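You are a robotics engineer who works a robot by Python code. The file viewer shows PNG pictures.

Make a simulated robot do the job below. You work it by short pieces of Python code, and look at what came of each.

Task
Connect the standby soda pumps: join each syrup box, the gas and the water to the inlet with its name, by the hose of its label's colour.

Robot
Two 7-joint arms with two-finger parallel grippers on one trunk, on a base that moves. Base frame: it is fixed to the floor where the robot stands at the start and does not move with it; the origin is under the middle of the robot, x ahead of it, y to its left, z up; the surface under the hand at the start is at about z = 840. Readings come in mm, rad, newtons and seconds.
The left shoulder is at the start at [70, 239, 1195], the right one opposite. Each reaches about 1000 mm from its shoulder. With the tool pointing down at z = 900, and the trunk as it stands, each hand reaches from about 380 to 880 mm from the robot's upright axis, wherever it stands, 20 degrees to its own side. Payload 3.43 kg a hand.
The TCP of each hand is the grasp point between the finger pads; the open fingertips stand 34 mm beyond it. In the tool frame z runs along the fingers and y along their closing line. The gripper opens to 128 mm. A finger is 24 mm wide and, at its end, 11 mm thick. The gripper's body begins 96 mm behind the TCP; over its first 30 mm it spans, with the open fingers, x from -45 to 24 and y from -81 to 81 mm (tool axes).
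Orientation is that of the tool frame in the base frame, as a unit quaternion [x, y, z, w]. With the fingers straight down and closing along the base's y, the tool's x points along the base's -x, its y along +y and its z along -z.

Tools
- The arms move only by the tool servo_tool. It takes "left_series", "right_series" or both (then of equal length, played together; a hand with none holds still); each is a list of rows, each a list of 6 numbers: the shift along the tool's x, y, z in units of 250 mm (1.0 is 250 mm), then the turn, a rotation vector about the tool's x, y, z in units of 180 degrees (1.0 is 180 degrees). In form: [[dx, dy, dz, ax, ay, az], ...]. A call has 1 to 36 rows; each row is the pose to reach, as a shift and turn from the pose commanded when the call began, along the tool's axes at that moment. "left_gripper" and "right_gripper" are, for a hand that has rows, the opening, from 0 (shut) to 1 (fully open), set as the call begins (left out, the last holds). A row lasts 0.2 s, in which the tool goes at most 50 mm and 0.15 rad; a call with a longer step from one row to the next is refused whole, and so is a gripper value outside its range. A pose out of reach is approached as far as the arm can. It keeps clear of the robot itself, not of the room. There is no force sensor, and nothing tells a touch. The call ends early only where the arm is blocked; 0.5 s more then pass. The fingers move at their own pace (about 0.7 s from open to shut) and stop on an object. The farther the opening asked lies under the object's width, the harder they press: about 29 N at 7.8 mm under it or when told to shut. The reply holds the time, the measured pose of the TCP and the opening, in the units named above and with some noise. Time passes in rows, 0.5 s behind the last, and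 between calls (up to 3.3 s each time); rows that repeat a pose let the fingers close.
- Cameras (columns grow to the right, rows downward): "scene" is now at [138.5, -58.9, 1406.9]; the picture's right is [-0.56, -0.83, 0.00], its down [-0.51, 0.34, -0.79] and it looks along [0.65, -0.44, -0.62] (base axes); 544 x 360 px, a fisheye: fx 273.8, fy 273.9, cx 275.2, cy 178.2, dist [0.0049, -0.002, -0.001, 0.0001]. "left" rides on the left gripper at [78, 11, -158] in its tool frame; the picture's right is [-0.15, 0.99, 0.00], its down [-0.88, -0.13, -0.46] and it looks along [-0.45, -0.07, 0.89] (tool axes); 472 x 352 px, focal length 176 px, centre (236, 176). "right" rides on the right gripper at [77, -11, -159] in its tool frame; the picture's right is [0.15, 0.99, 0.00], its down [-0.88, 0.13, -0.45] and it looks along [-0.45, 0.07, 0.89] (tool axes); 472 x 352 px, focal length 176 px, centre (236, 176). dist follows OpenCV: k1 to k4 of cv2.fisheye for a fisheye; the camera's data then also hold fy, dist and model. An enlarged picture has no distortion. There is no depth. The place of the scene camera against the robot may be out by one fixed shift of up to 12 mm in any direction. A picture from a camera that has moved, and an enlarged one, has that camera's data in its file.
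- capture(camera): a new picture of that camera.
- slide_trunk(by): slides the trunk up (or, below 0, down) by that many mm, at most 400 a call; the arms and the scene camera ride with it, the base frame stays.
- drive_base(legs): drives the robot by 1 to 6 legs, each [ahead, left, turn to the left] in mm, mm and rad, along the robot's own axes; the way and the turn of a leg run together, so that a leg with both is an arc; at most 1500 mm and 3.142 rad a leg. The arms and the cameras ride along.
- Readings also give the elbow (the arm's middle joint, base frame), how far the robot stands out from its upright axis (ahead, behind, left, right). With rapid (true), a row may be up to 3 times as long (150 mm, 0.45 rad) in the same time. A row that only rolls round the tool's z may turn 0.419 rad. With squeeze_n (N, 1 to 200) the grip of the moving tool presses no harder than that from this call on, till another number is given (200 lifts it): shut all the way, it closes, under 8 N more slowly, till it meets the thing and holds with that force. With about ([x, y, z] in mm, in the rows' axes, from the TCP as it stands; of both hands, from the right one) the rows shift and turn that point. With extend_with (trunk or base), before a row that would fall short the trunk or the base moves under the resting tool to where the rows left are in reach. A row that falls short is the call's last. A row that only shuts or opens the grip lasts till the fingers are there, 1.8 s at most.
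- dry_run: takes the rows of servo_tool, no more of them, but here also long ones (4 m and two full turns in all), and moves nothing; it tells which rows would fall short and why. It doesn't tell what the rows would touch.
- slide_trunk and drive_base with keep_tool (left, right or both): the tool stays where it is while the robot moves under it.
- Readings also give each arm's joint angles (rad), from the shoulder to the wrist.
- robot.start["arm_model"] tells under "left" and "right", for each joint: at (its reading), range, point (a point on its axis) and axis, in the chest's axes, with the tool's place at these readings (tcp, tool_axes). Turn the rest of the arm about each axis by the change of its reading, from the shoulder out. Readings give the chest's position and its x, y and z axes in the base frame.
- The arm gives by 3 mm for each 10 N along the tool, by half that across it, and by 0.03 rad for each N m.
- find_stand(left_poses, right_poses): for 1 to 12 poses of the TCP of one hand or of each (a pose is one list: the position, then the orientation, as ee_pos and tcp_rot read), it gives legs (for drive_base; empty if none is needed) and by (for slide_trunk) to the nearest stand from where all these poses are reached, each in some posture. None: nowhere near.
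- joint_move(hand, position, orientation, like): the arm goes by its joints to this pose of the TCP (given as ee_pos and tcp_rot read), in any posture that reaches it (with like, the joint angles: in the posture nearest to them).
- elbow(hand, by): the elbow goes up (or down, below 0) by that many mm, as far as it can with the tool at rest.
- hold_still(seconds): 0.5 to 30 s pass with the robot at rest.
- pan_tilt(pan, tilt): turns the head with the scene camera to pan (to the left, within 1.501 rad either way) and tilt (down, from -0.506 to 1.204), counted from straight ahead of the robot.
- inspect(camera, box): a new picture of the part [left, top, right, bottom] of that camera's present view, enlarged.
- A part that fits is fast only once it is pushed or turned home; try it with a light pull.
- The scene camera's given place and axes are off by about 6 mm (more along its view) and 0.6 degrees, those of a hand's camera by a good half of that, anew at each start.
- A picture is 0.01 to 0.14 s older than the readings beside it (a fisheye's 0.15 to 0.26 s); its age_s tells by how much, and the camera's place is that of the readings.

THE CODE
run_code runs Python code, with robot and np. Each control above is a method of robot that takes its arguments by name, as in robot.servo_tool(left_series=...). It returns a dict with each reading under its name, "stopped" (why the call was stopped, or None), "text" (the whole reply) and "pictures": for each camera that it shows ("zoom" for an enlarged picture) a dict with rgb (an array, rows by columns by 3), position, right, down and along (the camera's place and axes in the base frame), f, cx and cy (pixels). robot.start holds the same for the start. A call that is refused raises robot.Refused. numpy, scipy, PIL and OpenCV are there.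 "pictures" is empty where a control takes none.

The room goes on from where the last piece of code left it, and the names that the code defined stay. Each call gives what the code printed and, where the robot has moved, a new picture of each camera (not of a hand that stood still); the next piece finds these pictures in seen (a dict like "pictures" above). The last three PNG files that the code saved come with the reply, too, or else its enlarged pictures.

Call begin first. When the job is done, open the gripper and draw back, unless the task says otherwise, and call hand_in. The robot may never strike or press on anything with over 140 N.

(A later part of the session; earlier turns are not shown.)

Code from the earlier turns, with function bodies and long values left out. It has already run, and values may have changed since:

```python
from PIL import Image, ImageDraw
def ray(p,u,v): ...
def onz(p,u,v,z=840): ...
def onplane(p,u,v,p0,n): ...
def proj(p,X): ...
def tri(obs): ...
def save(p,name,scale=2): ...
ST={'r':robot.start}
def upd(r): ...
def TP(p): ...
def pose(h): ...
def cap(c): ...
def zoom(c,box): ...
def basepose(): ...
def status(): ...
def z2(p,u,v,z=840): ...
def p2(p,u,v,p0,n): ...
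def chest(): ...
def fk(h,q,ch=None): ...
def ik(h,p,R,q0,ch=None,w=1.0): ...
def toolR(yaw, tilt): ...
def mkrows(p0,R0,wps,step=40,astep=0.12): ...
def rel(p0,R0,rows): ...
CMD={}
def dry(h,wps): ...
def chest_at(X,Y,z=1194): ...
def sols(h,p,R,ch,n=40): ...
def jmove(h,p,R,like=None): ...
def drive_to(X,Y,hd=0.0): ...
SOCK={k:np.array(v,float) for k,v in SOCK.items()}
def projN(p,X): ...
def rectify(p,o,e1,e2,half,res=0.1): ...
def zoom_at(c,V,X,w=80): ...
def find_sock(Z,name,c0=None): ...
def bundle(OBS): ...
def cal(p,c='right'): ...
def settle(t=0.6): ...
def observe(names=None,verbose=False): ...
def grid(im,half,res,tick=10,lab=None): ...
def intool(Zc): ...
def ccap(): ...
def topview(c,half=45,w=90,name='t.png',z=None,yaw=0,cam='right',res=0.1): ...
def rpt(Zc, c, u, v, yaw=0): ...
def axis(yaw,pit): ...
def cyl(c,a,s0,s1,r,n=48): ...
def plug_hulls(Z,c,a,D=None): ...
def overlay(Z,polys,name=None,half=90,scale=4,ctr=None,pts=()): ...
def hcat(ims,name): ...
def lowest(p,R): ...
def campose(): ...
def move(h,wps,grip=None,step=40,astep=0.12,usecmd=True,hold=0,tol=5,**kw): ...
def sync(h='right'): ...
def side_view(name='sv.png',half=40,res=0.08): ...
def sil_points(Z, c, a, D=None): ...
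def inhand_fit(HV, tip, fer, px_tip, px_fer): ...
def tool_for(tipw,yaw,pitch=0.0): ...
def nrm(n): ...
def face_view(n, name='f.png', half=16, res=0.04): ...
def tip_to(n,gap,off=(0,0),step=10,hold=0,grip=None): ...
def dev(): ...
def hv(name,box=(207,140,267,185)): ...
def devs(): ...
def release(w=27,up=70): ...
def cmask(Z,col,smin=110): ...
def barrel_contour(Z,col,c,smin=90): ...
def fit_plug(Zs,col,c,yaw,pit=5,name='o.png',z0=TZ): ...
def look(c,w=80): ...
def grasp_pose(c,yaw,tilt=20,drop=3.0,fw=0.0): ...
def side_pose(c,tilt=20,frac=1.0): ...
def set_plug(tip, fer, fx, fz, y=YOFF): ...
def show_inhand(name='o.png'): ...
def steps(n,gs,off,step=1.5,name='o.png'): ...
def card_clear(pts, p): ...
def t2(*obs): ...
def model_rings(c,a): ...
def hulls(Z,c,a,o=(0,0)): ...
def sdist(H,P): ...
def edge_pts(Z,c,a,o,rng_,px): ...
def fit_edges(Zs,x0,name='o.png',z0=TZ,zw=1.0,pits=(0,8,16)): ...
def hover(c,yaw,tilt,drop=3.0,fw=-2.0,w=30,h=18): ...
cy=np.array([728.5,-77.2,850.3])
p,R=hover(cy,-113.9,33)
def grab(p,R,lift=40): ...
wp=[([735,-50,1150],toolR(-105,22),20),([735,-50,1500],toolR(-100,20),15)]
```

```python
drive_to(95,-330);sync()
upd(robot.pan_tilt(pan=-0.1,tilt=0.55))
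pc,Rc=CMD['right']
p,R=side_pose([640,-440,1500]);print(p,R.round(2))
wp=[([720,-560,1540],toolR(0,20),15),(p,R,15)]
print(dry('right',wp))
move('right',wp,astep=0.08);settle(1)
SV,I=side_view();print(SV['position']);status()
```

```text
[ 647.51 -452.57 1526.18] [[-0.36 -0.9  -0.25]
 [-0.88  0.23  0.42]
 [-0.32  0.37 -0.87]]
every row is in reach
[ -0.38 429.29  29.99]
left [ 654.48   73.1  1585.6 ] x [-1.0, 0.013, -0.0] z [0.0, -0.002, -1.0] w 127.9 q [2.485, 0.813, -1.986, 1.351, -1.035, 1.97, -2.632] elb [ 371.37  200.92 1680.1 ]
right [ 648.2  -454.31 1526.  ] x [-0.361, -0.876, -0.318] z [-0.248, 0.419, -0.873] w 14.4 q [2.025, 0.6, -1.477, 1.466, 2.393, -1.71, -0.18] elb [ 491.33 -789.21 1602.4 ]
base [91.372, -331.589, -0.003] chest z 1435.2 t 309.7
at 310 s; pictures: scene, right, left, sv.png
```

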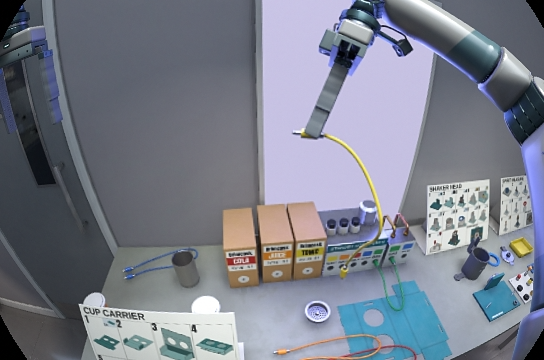

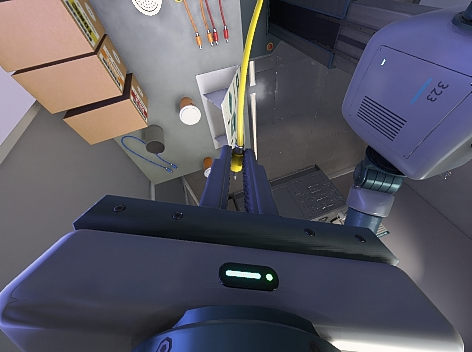

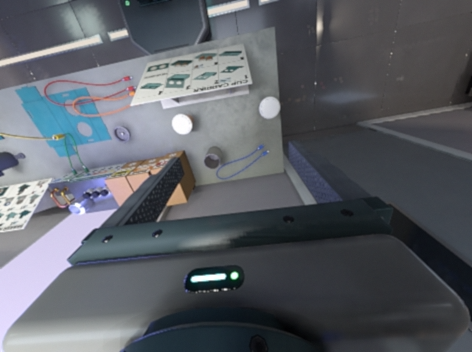

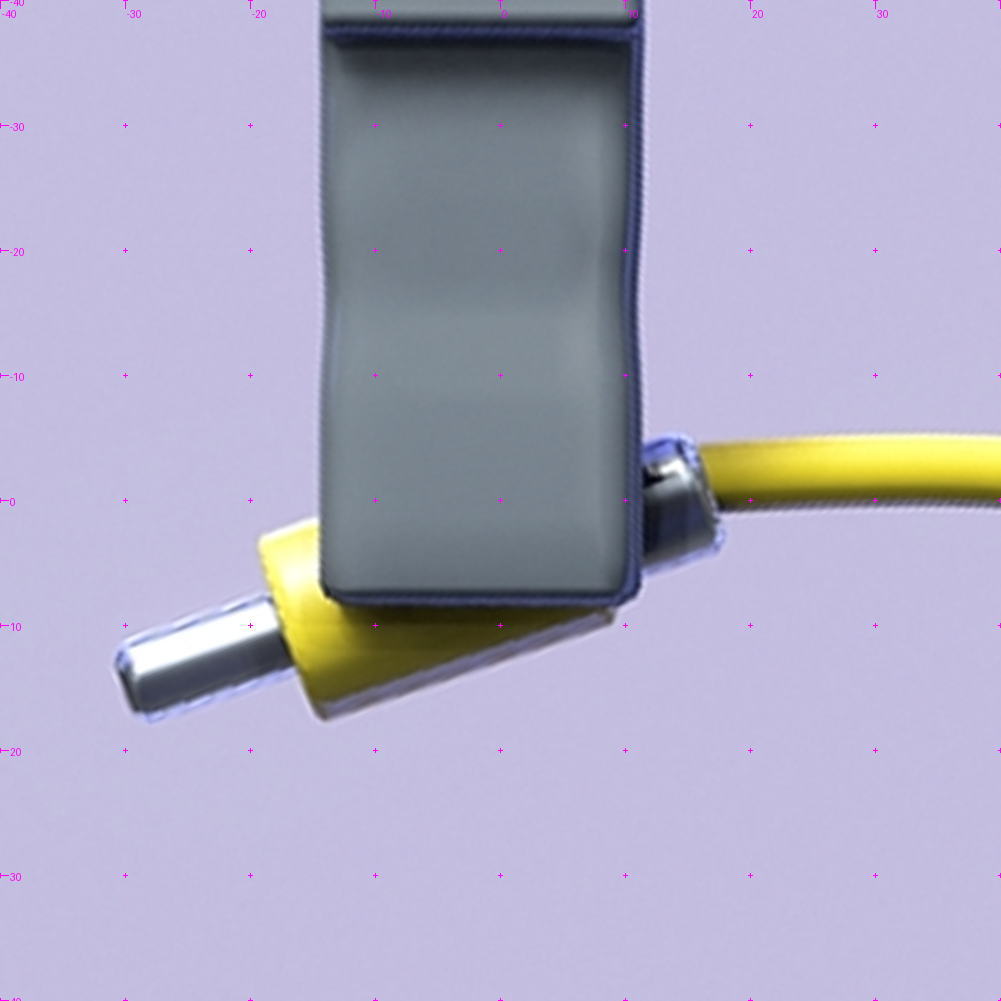

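```python
set_plug((-30.1,14.7),(16.7,-0.8),-1.5,8.4)
p,R=tool_for([800,-570,1480],0)
move('right',[(p,R,15)],astep=0.08)
move('right',[(p-[0,0,90],R,12)])
upd(robot.pan_tilt(pan=-0.2,tilt=0.7))
r=upd(robot.slide_trunk(by=-245,keep_tool='right'));sync();settle(1);status()
save(cap('scene'),'s1.png',2)
```

```text
len 49.3 tilt 18.324694091443423 {'tip': array([-28.6 ,   1.45,  40.4 ]), 'fer': array([18.2 ,  1.45, 24.9 ])}
face ahead of finger corner 4.270385395537527
left [ 654.57   72.2  1341.4 ] x [-1.0, 0.013, -0.0] z [0.0, -0.002, -1.0] w 127.9 q [2.484, 0.812, -1.988, 1.347, -1.037, 1.967, -2.635] elb [ 374.1   199.14 1434.3 ]
right [ 758.88 -571.32 1418.  ] x [-0.948, -0.005, -0.318] z [0.318, 0.0, -0.948] w 14.4 q [2.388, 0.469, -1.78, 1.1, 1.955, -1.784, 0.614] elb [ 436.81 -735.08 1475.7 ]
base [91.372, -331.589, -0.003] chest z 1191.1 t 323.4
at 323 s; pictures: scene, right, left, s1.png
```

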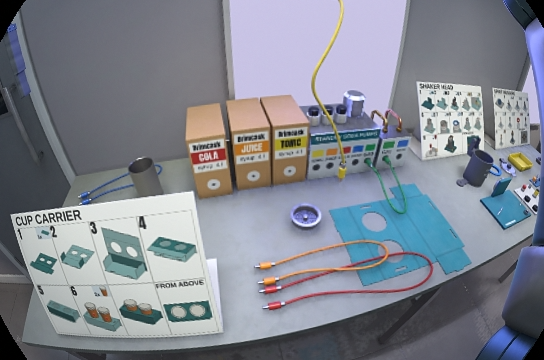

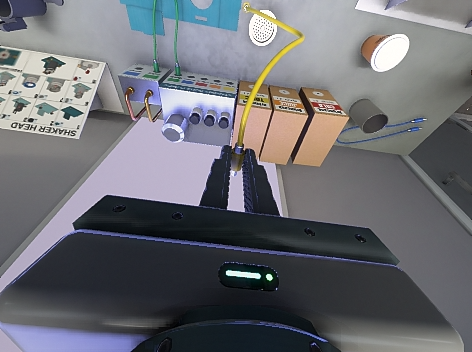

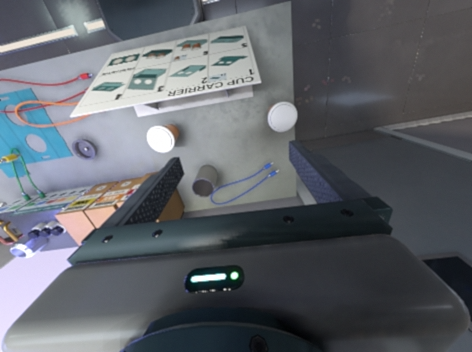

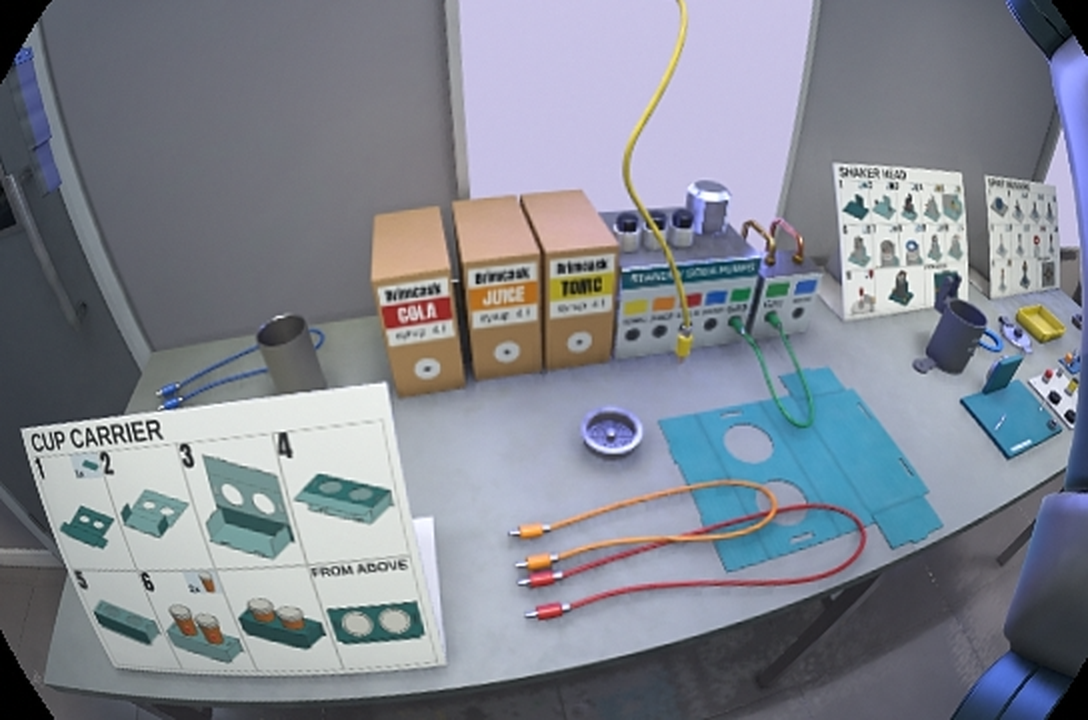

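```python
Vs=cap('scene');V=ccap()
ft=tri([(Vs,341,181),(V,243,11)]);print(ft)
h=ft[0][2]-840
pc,Rc=CMD['right']
move('right',[(pc+[10,-10,-h+5],Rc,10)]);settle(1)
save(zoom_at('scene',cap('scene'),[700,-600,870],120),'s1.png',1.5)
move('right',[(pc+[-30,-10,-h-12],Rc,6),(pc+[-65,-10,-h-55],Rc,6)]);settle(1)
save(zoom_at('scene',cap('scene'),[700,-600,870],120),'s2.png',1.5)
```

```text
(array([ 666.92, -592.38,  998.71]), array([1.77, 1.77]))
at 334 s; pictures: scene, right, s1.png, s2.png
```

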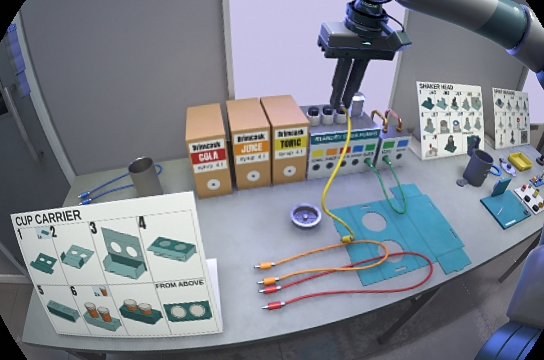

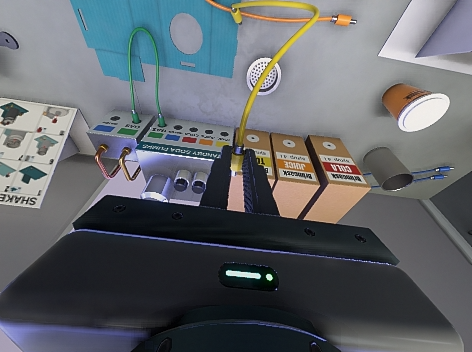

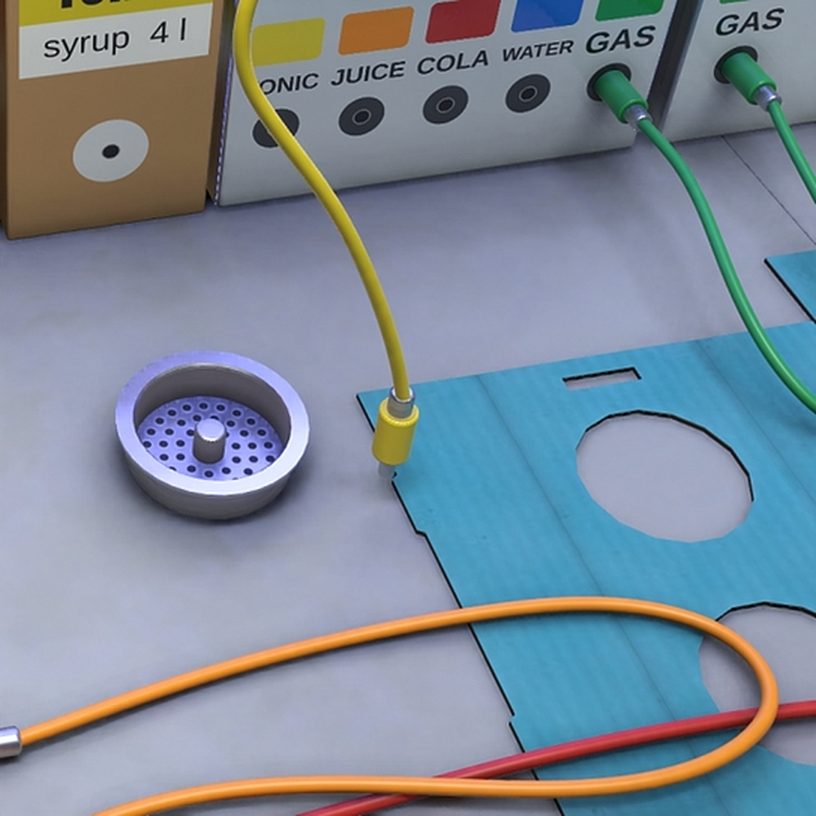

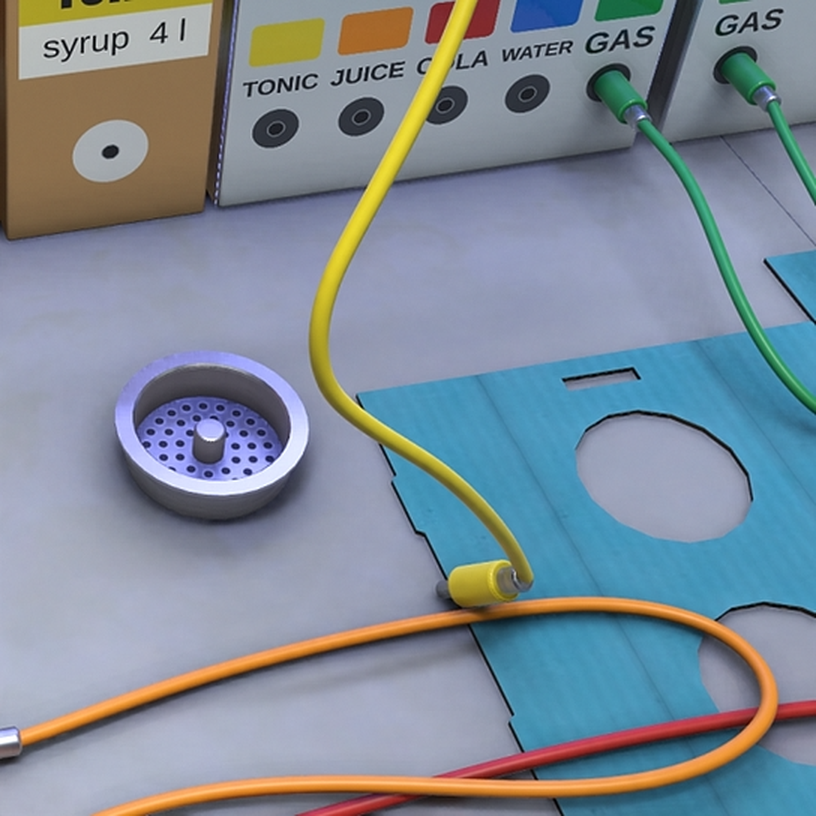

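```python
def sview(name,c=[700,-600,870],w=150,sc=1.5): save(zoom_at('scene',cap('scene'),c,w),name,sc)
p,R=tool_for([800,-580,1130],0);move('right',[(p,R,8)]);settle(0.6);sview('s1.png')
p,R=tool_for([805,-575,1010],0);move('right',[(p,R,8)]);settle(0.6);sview('s2.png')
```

```text
at 342 s; pictures: scene, right, s1.png, s2.png
```

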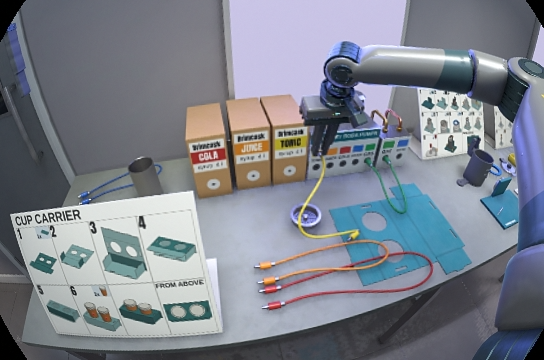

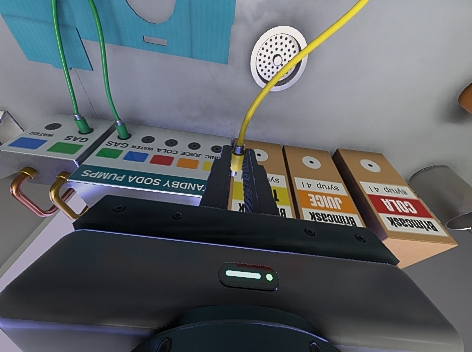

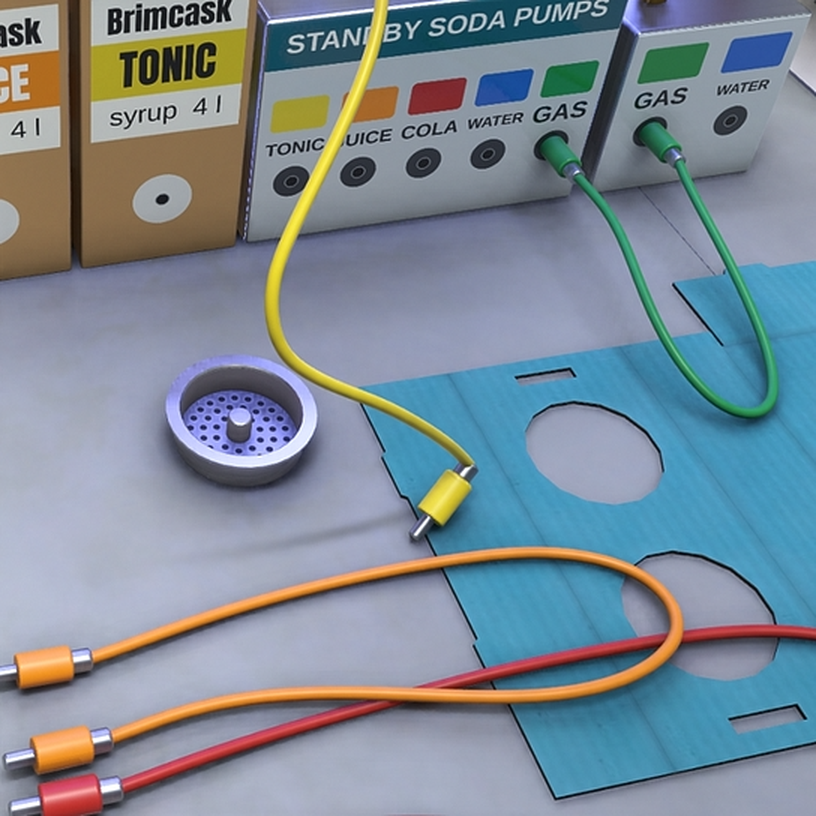

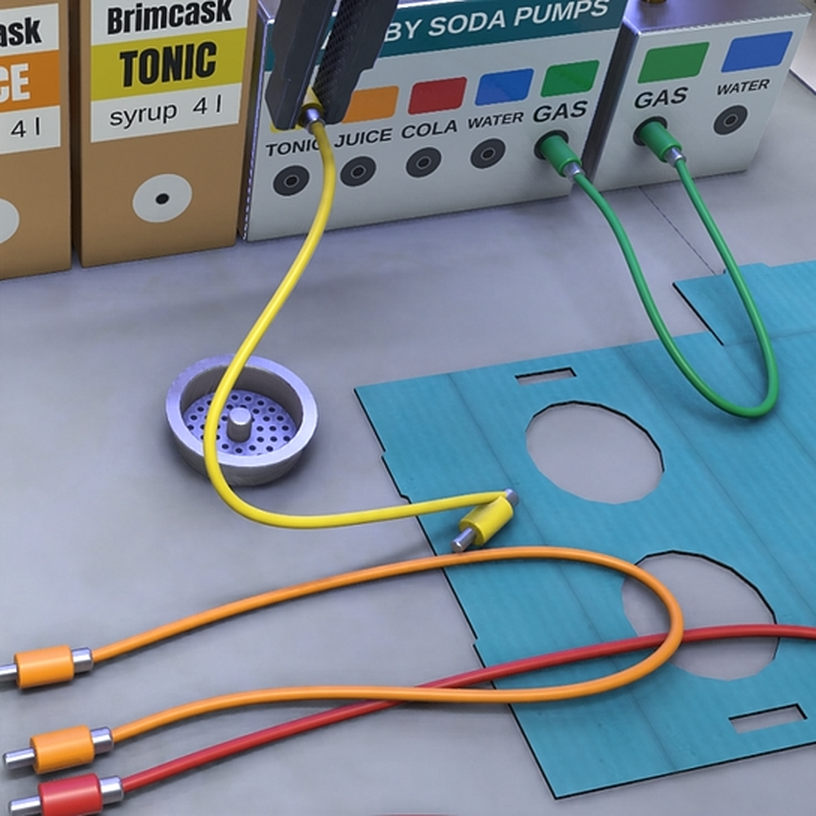

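```python
p,R=tool_for([815,-522,980],0.8);move('right',[(p,R,8)]);settle(0.5);sview('s1.png')
tip_to('tonic_b',40,step=8);sync();tip_to('tonic_b',19);sync();tip_to('tonic_b',18);settle()
sview('s2.png')
I1=show_inhand(None);Z,im,I2=face_view('tonic_b',None,half=22,res=0.055);print(dev());hcat([I1,I2],'o.png')
```

```text
tip rel: gap 18.00 right -0.00 down 0.00
[-0.54  1.41  0.25]
at 352 s; pictures: scene, right, s1.png, s2.png, o.png
```

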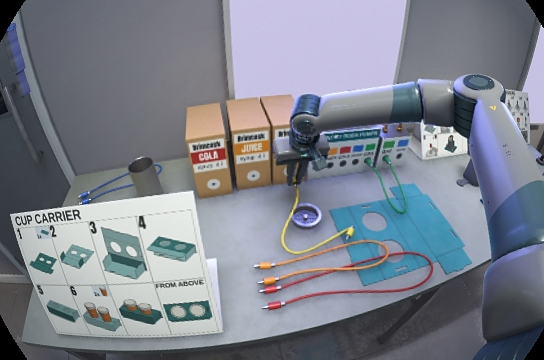

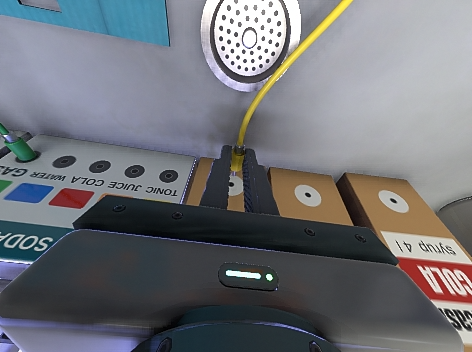

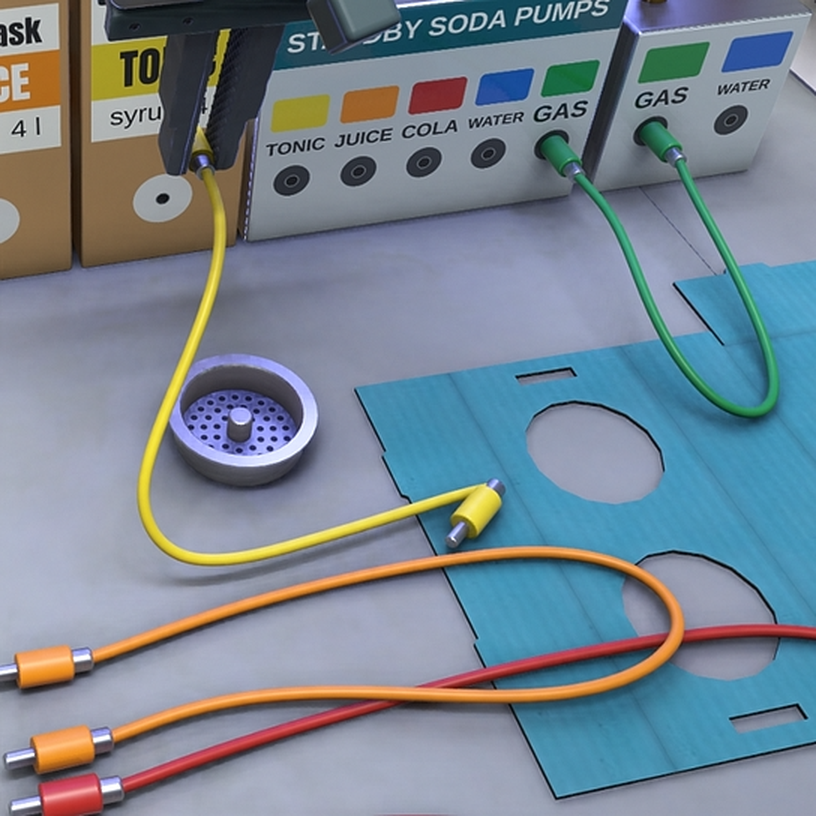

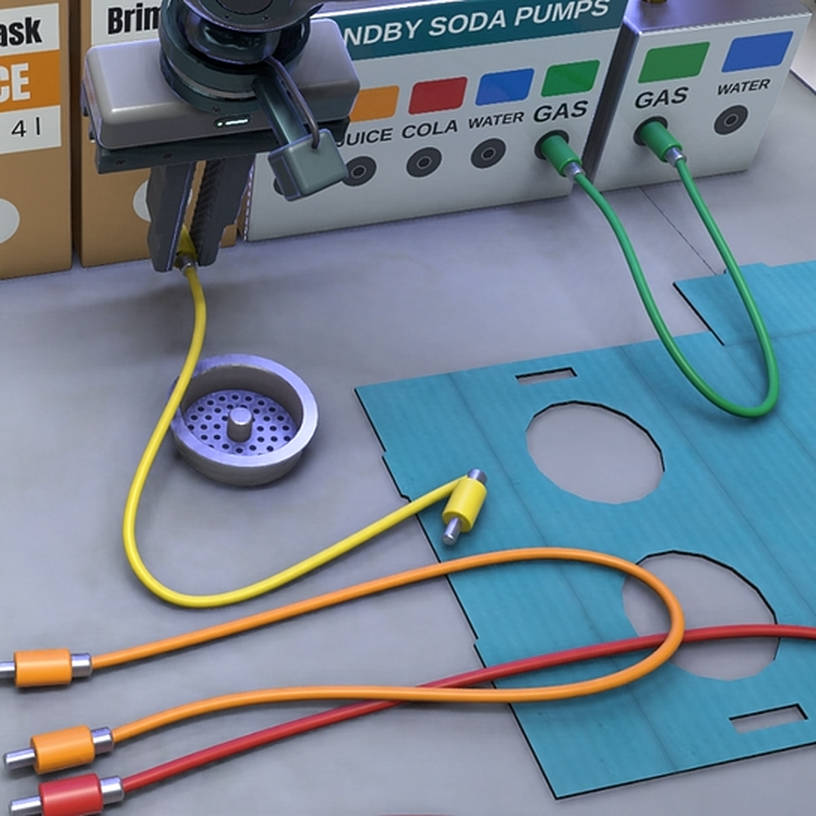

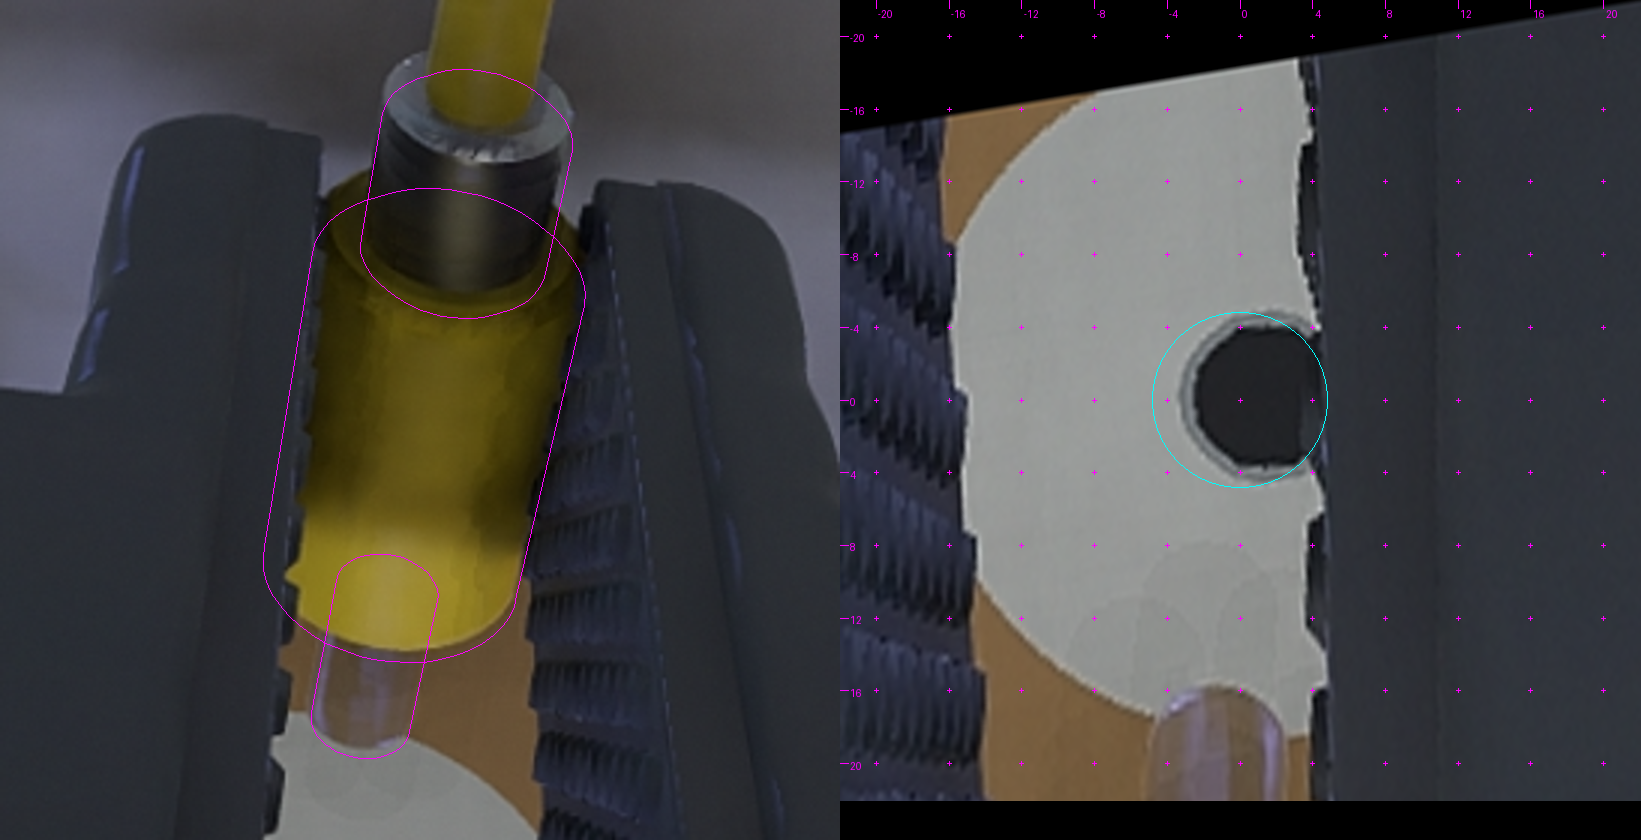

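```python
off=(1.5,-1.5)
steps('tonic_b',[2,-2,-5],off)
```

```text
2 dev [-1.54  1.14  0.82] depth -3.5 14.4
-2 dev [-0.88  1.87  0.7 ] depth 1.1 14.4
-5 dev [-0.82  1.16  0.01] depth 4.2 14.4
at 356 s; pictures: scene, right, o.png
```

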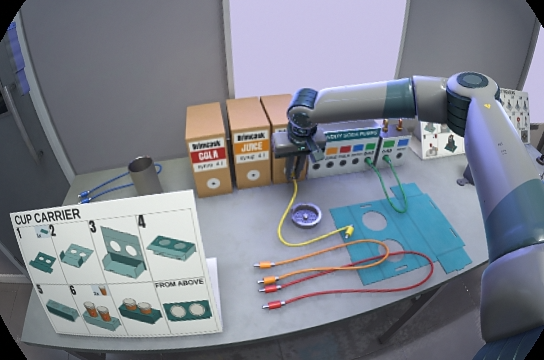

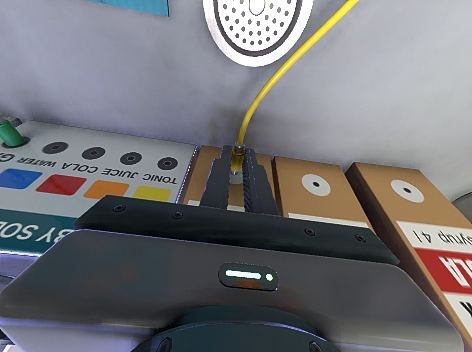

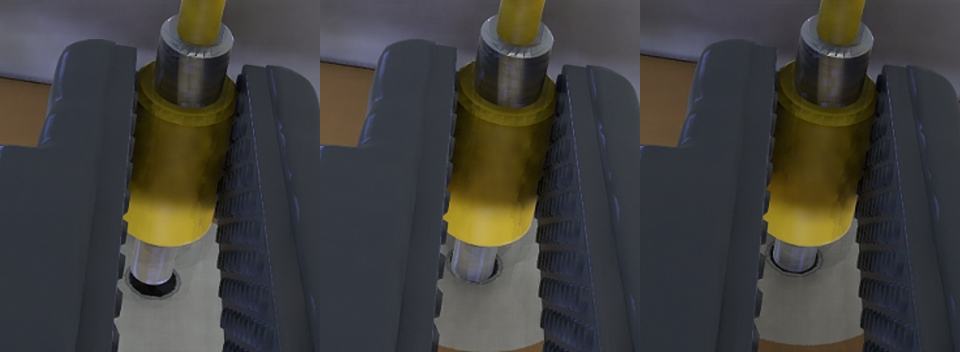

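```python
off=(1.5,-0.9)
steps('tonic_b',[-9,-12,-14.5,-16.5],off,step=1.2)
```

```text
-9 dev [-1.38  1.57  0.75] depth 7.6 14.4
-12 dev [-2.49  2.37  0.3 ] depth 9.5 14.4
-14.5 dev [-2.29  0.86  0.67] depth 12.2 14.4
-16.5 dev [-3.11  1.7   0.84] depth 13.4 14.4
at 362 s; pictures: scene, right, o.png
```

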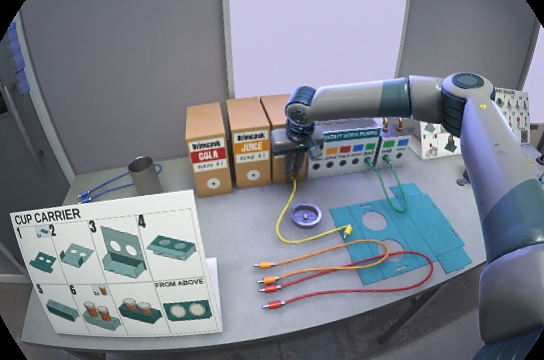

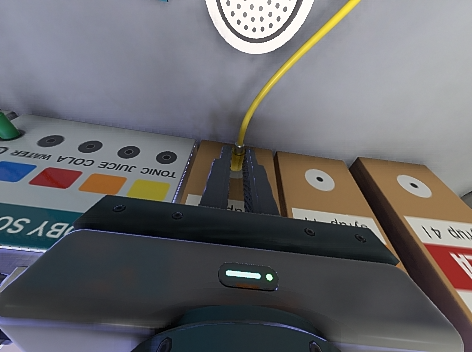

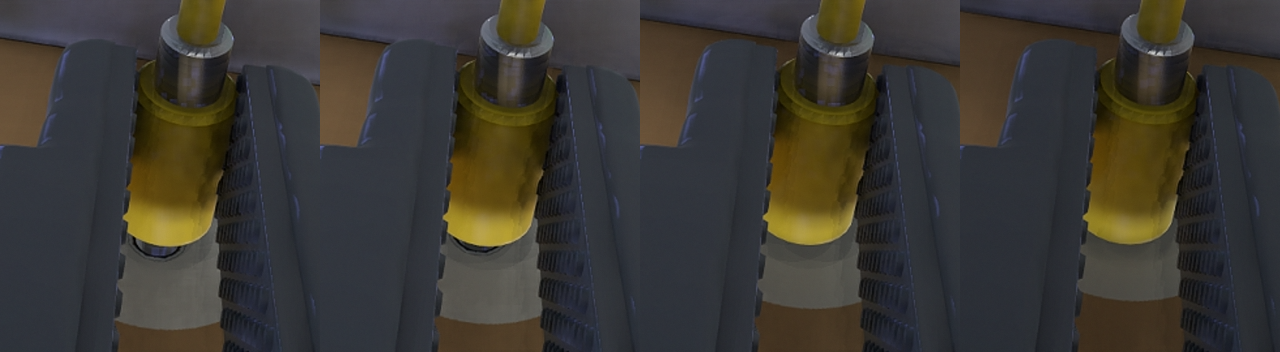

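```python
steps('tonic_b',[-18.5,-12.5,-14.5],off,step=1.2)
release();sync()
Z=look(SOCK['tonic_b']+[-15,0,0]);save(Z,'h0.png',1.5)
move('right',[([720,-640,1020],toolR(10,15),20)]);sync()
Za=look([650,-640,850],110);save(Za,'h1.png',2)
```

```text
-18.5 dev [-3.82  1.86  0.97] depth 14.7 14.4
-12.5 dev [1.56 3.06 0.44] depth 14.1 14.4
-14.5 dev [-0.04  2.76  1.11] depth 14.5 14.4
at 373 s; pictures: scene, right, o.png, h0.png, h1.png
```

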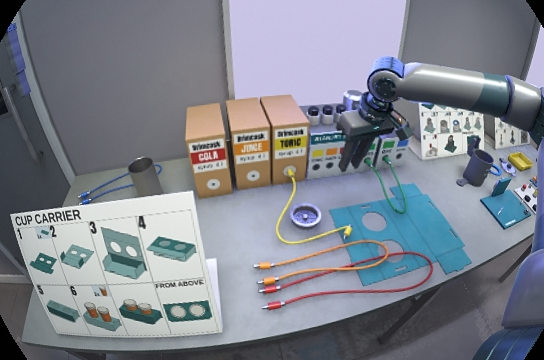

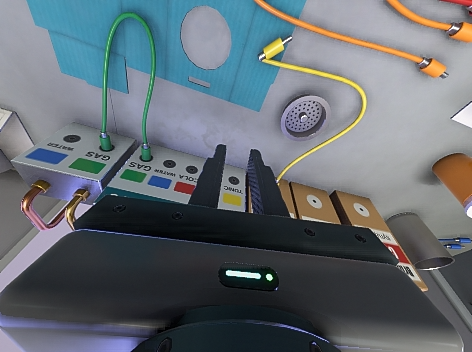

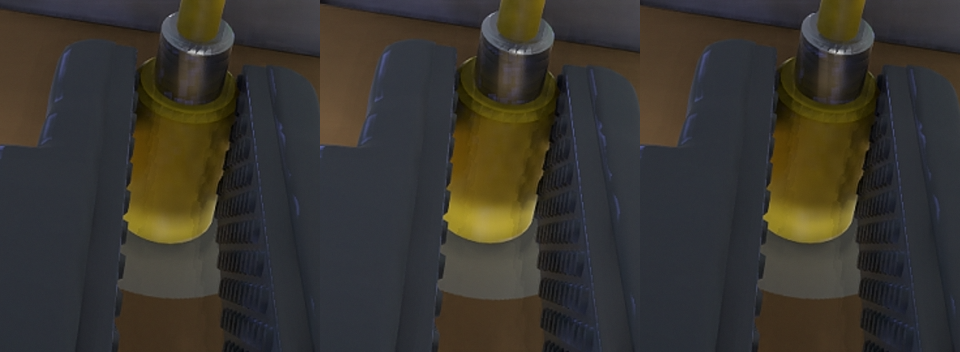

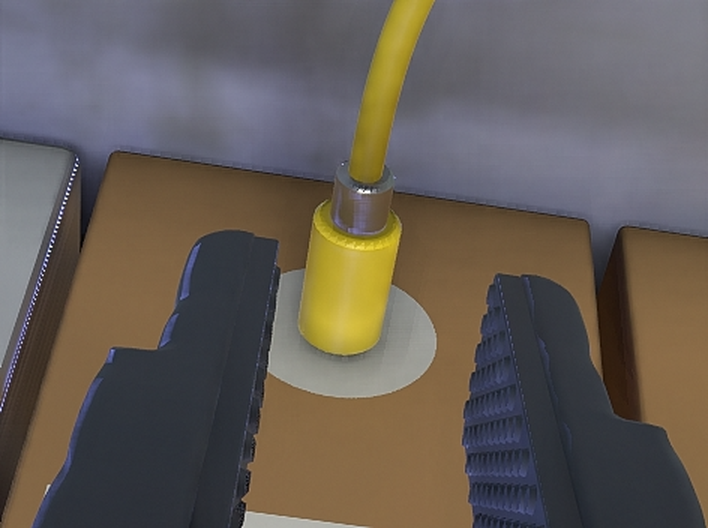

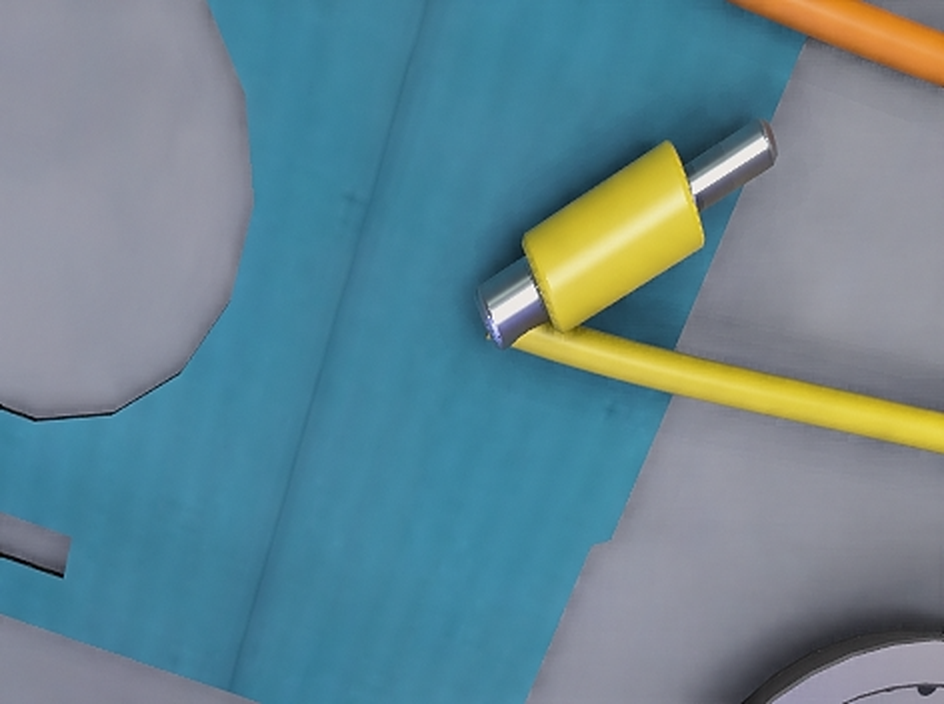

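```python
for uv in [(490,322),(615,235),(765,140),(600,355),(700,380),(800,402),(940,432),(672,395),(803,45),(940,68),(880,640)]: print(uv,z2(Za,*uv,845))
Zw=look([640,-590,845],150)
move('right',[([650,-600,1000],toolR(-70,5),20)],grip=24);sync()
Zb=look([640,-590,845],150)
c1=np.array([640,-600,845.])
hcat([grid(rectify(Z,c1,[0,-1,0],[-1,0,0],70,0.18),70,0.18,10) for Z in (Zw,Zb)],'o.png');print(Zw['position'],Zb['position'])
```

```text
(490, 322) [ 646.03 -639.    845.  ]
(615, 235) [ 628.08 -624.13  845.  ]
(765, 140) [ 609.2 -607.   845. ]
(600, 355) [ 644.39 -618.93  845.  ]
(700, 380) [ 642.21 -600.73  845.  ]
(800, 402) [ 639.58 -582.53  845.  ]
(940, 432) [ 635.76 -556.79  845.  ]
(672, 395) [ 645.82 -604.27  845.  ]
(803, 45) [ 597.05 -607.41  845.  ]
(940, 68) [ 592.83 -585.89  845.  ]
(880, 640) [ 669.95 -546.94  845.  ]
[ 603.63 -671.4  1157.43] [ 608.97 -516.59 1155.91]
at 377 s; pictures: scene, right, o.png
```

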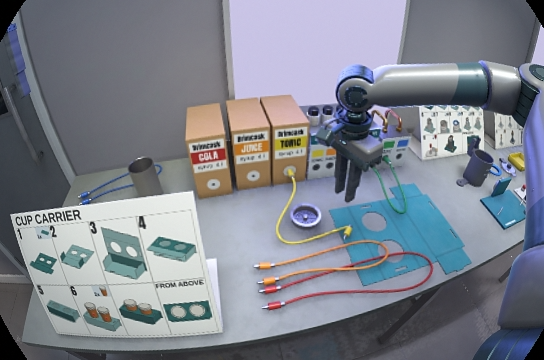

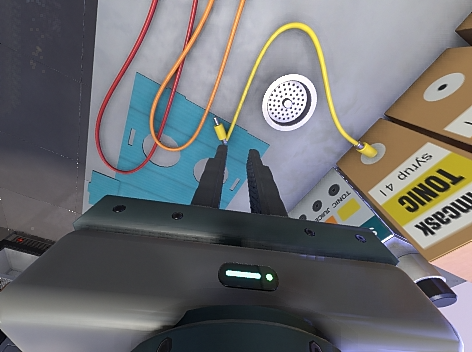

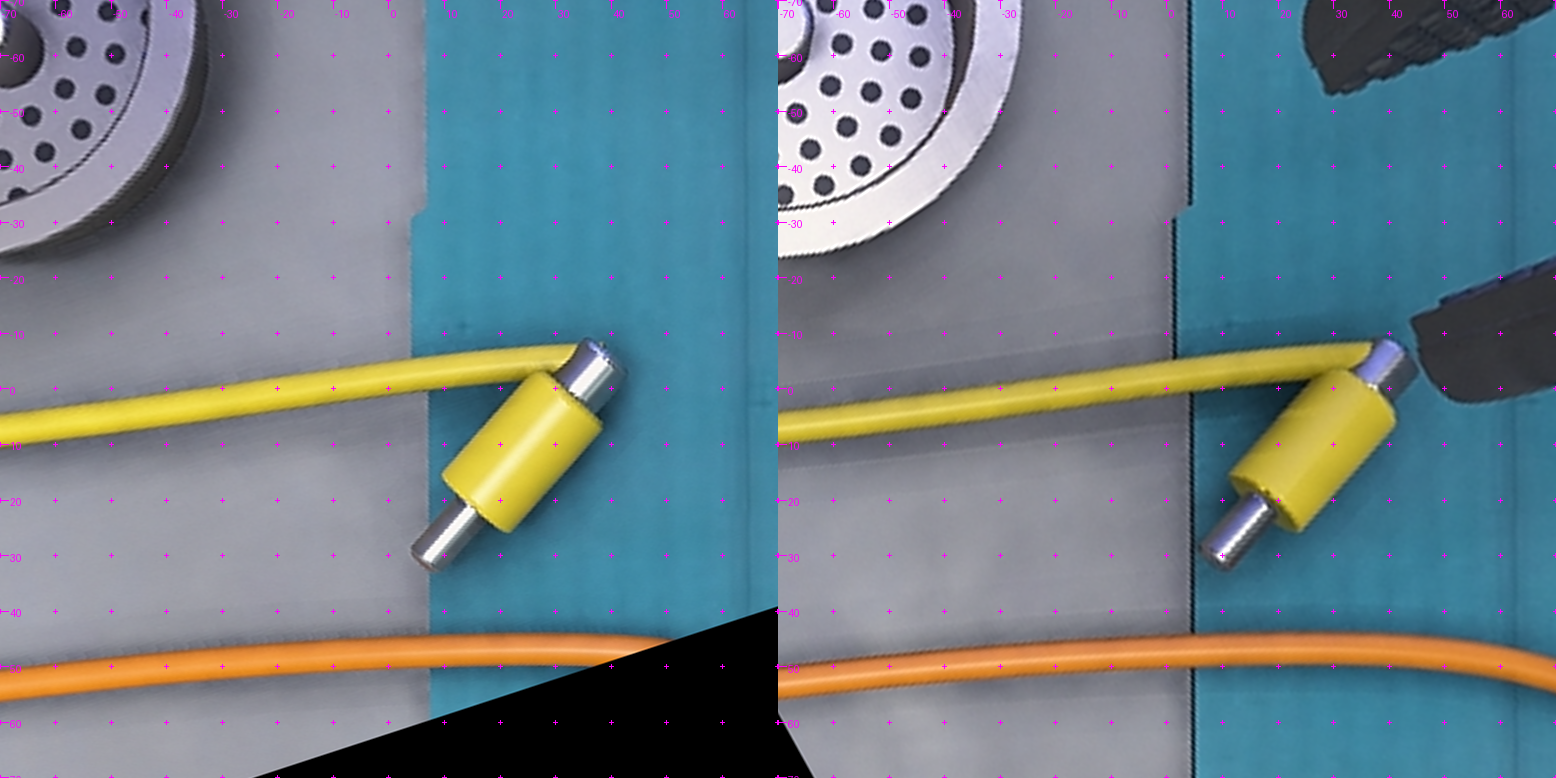

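```python
p,R=grasp_pose([639.5,-586,841.6],-83.5,3,drop=0)
print(lowest(p,R))
move('right',[(p+[0,0,30],R,15)],grip=20);sync()
move('right',[(p,R,5)],hold=1);print(dev())
move('right',[(p,R)],grip=0,hold=4);print(ST['r']['right_gripper_width'])
move('right',[(p+[0,0,75],R,8)]);settle(1)
sview('s1.png',[680,-600,880],110)
```

```text
840.9719685250847
[0.52 1.58 1.55]
5.0
at 388 s; pictures: scene, right, s1.png
```

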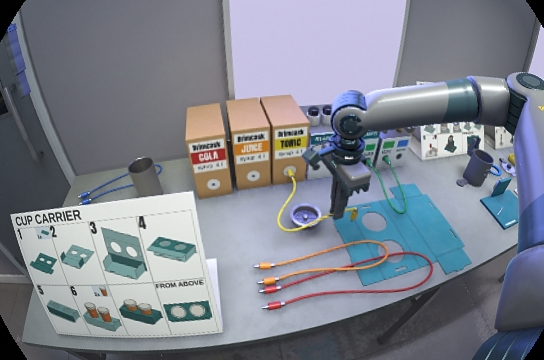

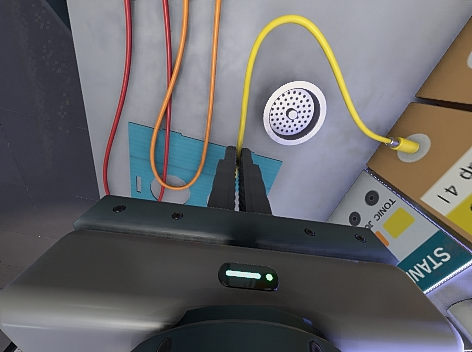

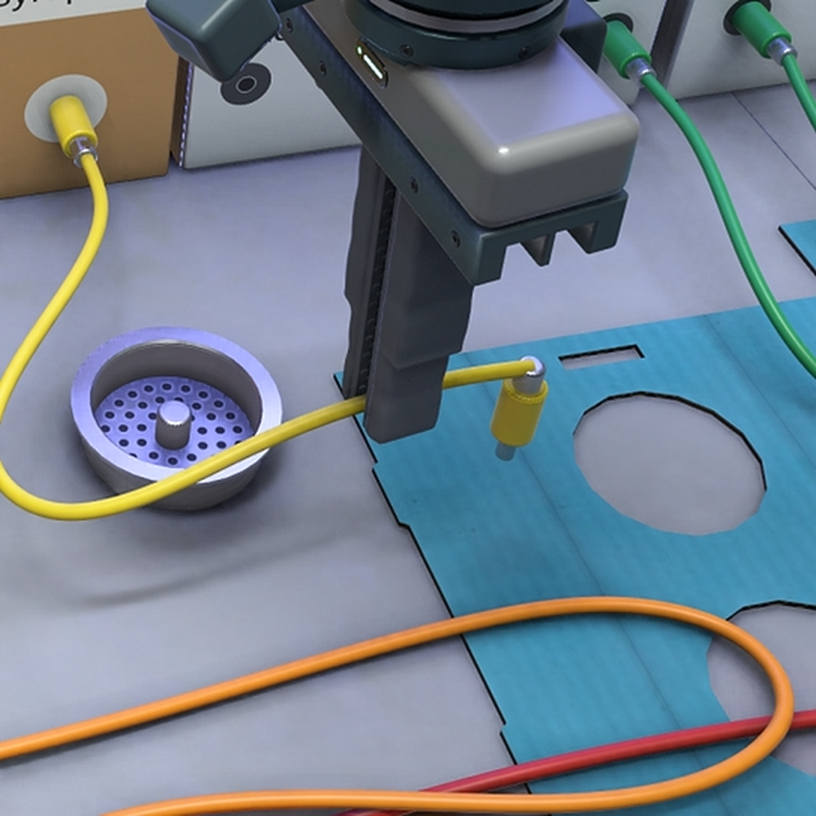

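```python
def hp(x,y,z,yaw): return grasp_pose([x,y,z],yaw,3,drop=0)
move('right',[(*hp(724,-635,912,-20),8)],astep=0.06);settle(1);sview('s1.png',[700,-600,880],120)
move('right',[(*hp(724,-635,884,-20),5),(*hp(704,-628,876,-20),4),(*hp(685,-621,860,-20),4),(*hp(672,-616,844.5,-20),4)]);settle(0.6)
sview('s2.png',[700,-600,880],120)
```

```text
at 402 s; pictures: scene, right, s1.png, s2.png
```

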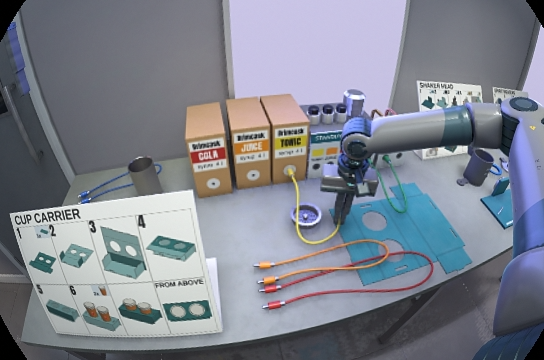

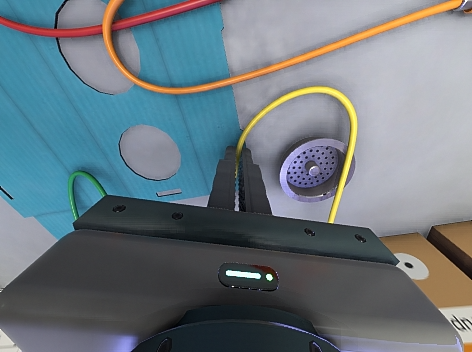

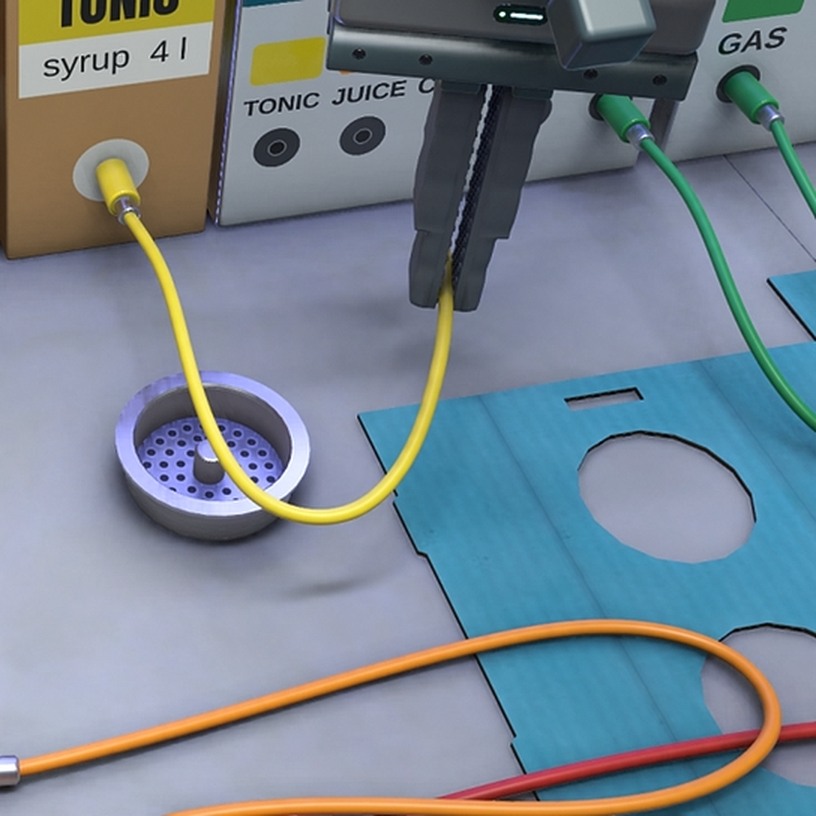

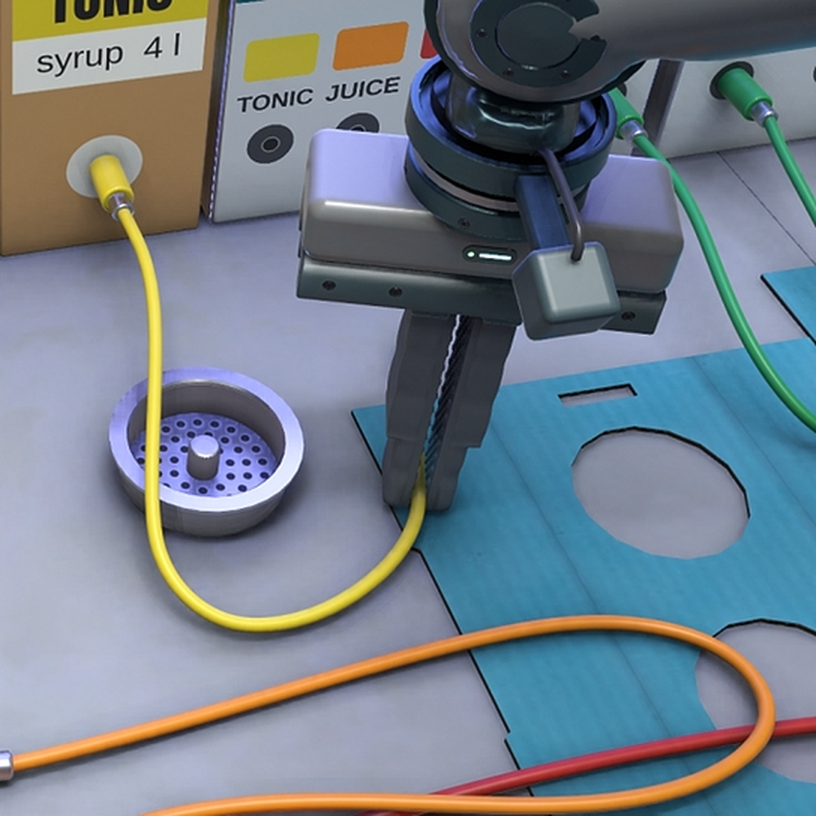

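```python
p,R=CMD['right']
move('right',[(p,R)],grip=24,hold=3)
move('right',[(p+[0,0,40],R,8),([735,-640,990],toolR(-55,20),20)],grip=30);sync()
V=ccap();save(V,'v.png',1.5)
Za=look([740,-640,848],90)
move('right',[([725,-660,980],toolR(25,20),20)]);sync()
Zb=look([740,-640,848],90)
hcat([Image.fromarray(Z['rgb']) for Z in (Za,Zb)],'o.png')
```

```text
at 410 s; pictures: scene, right, v.png, o.png
```

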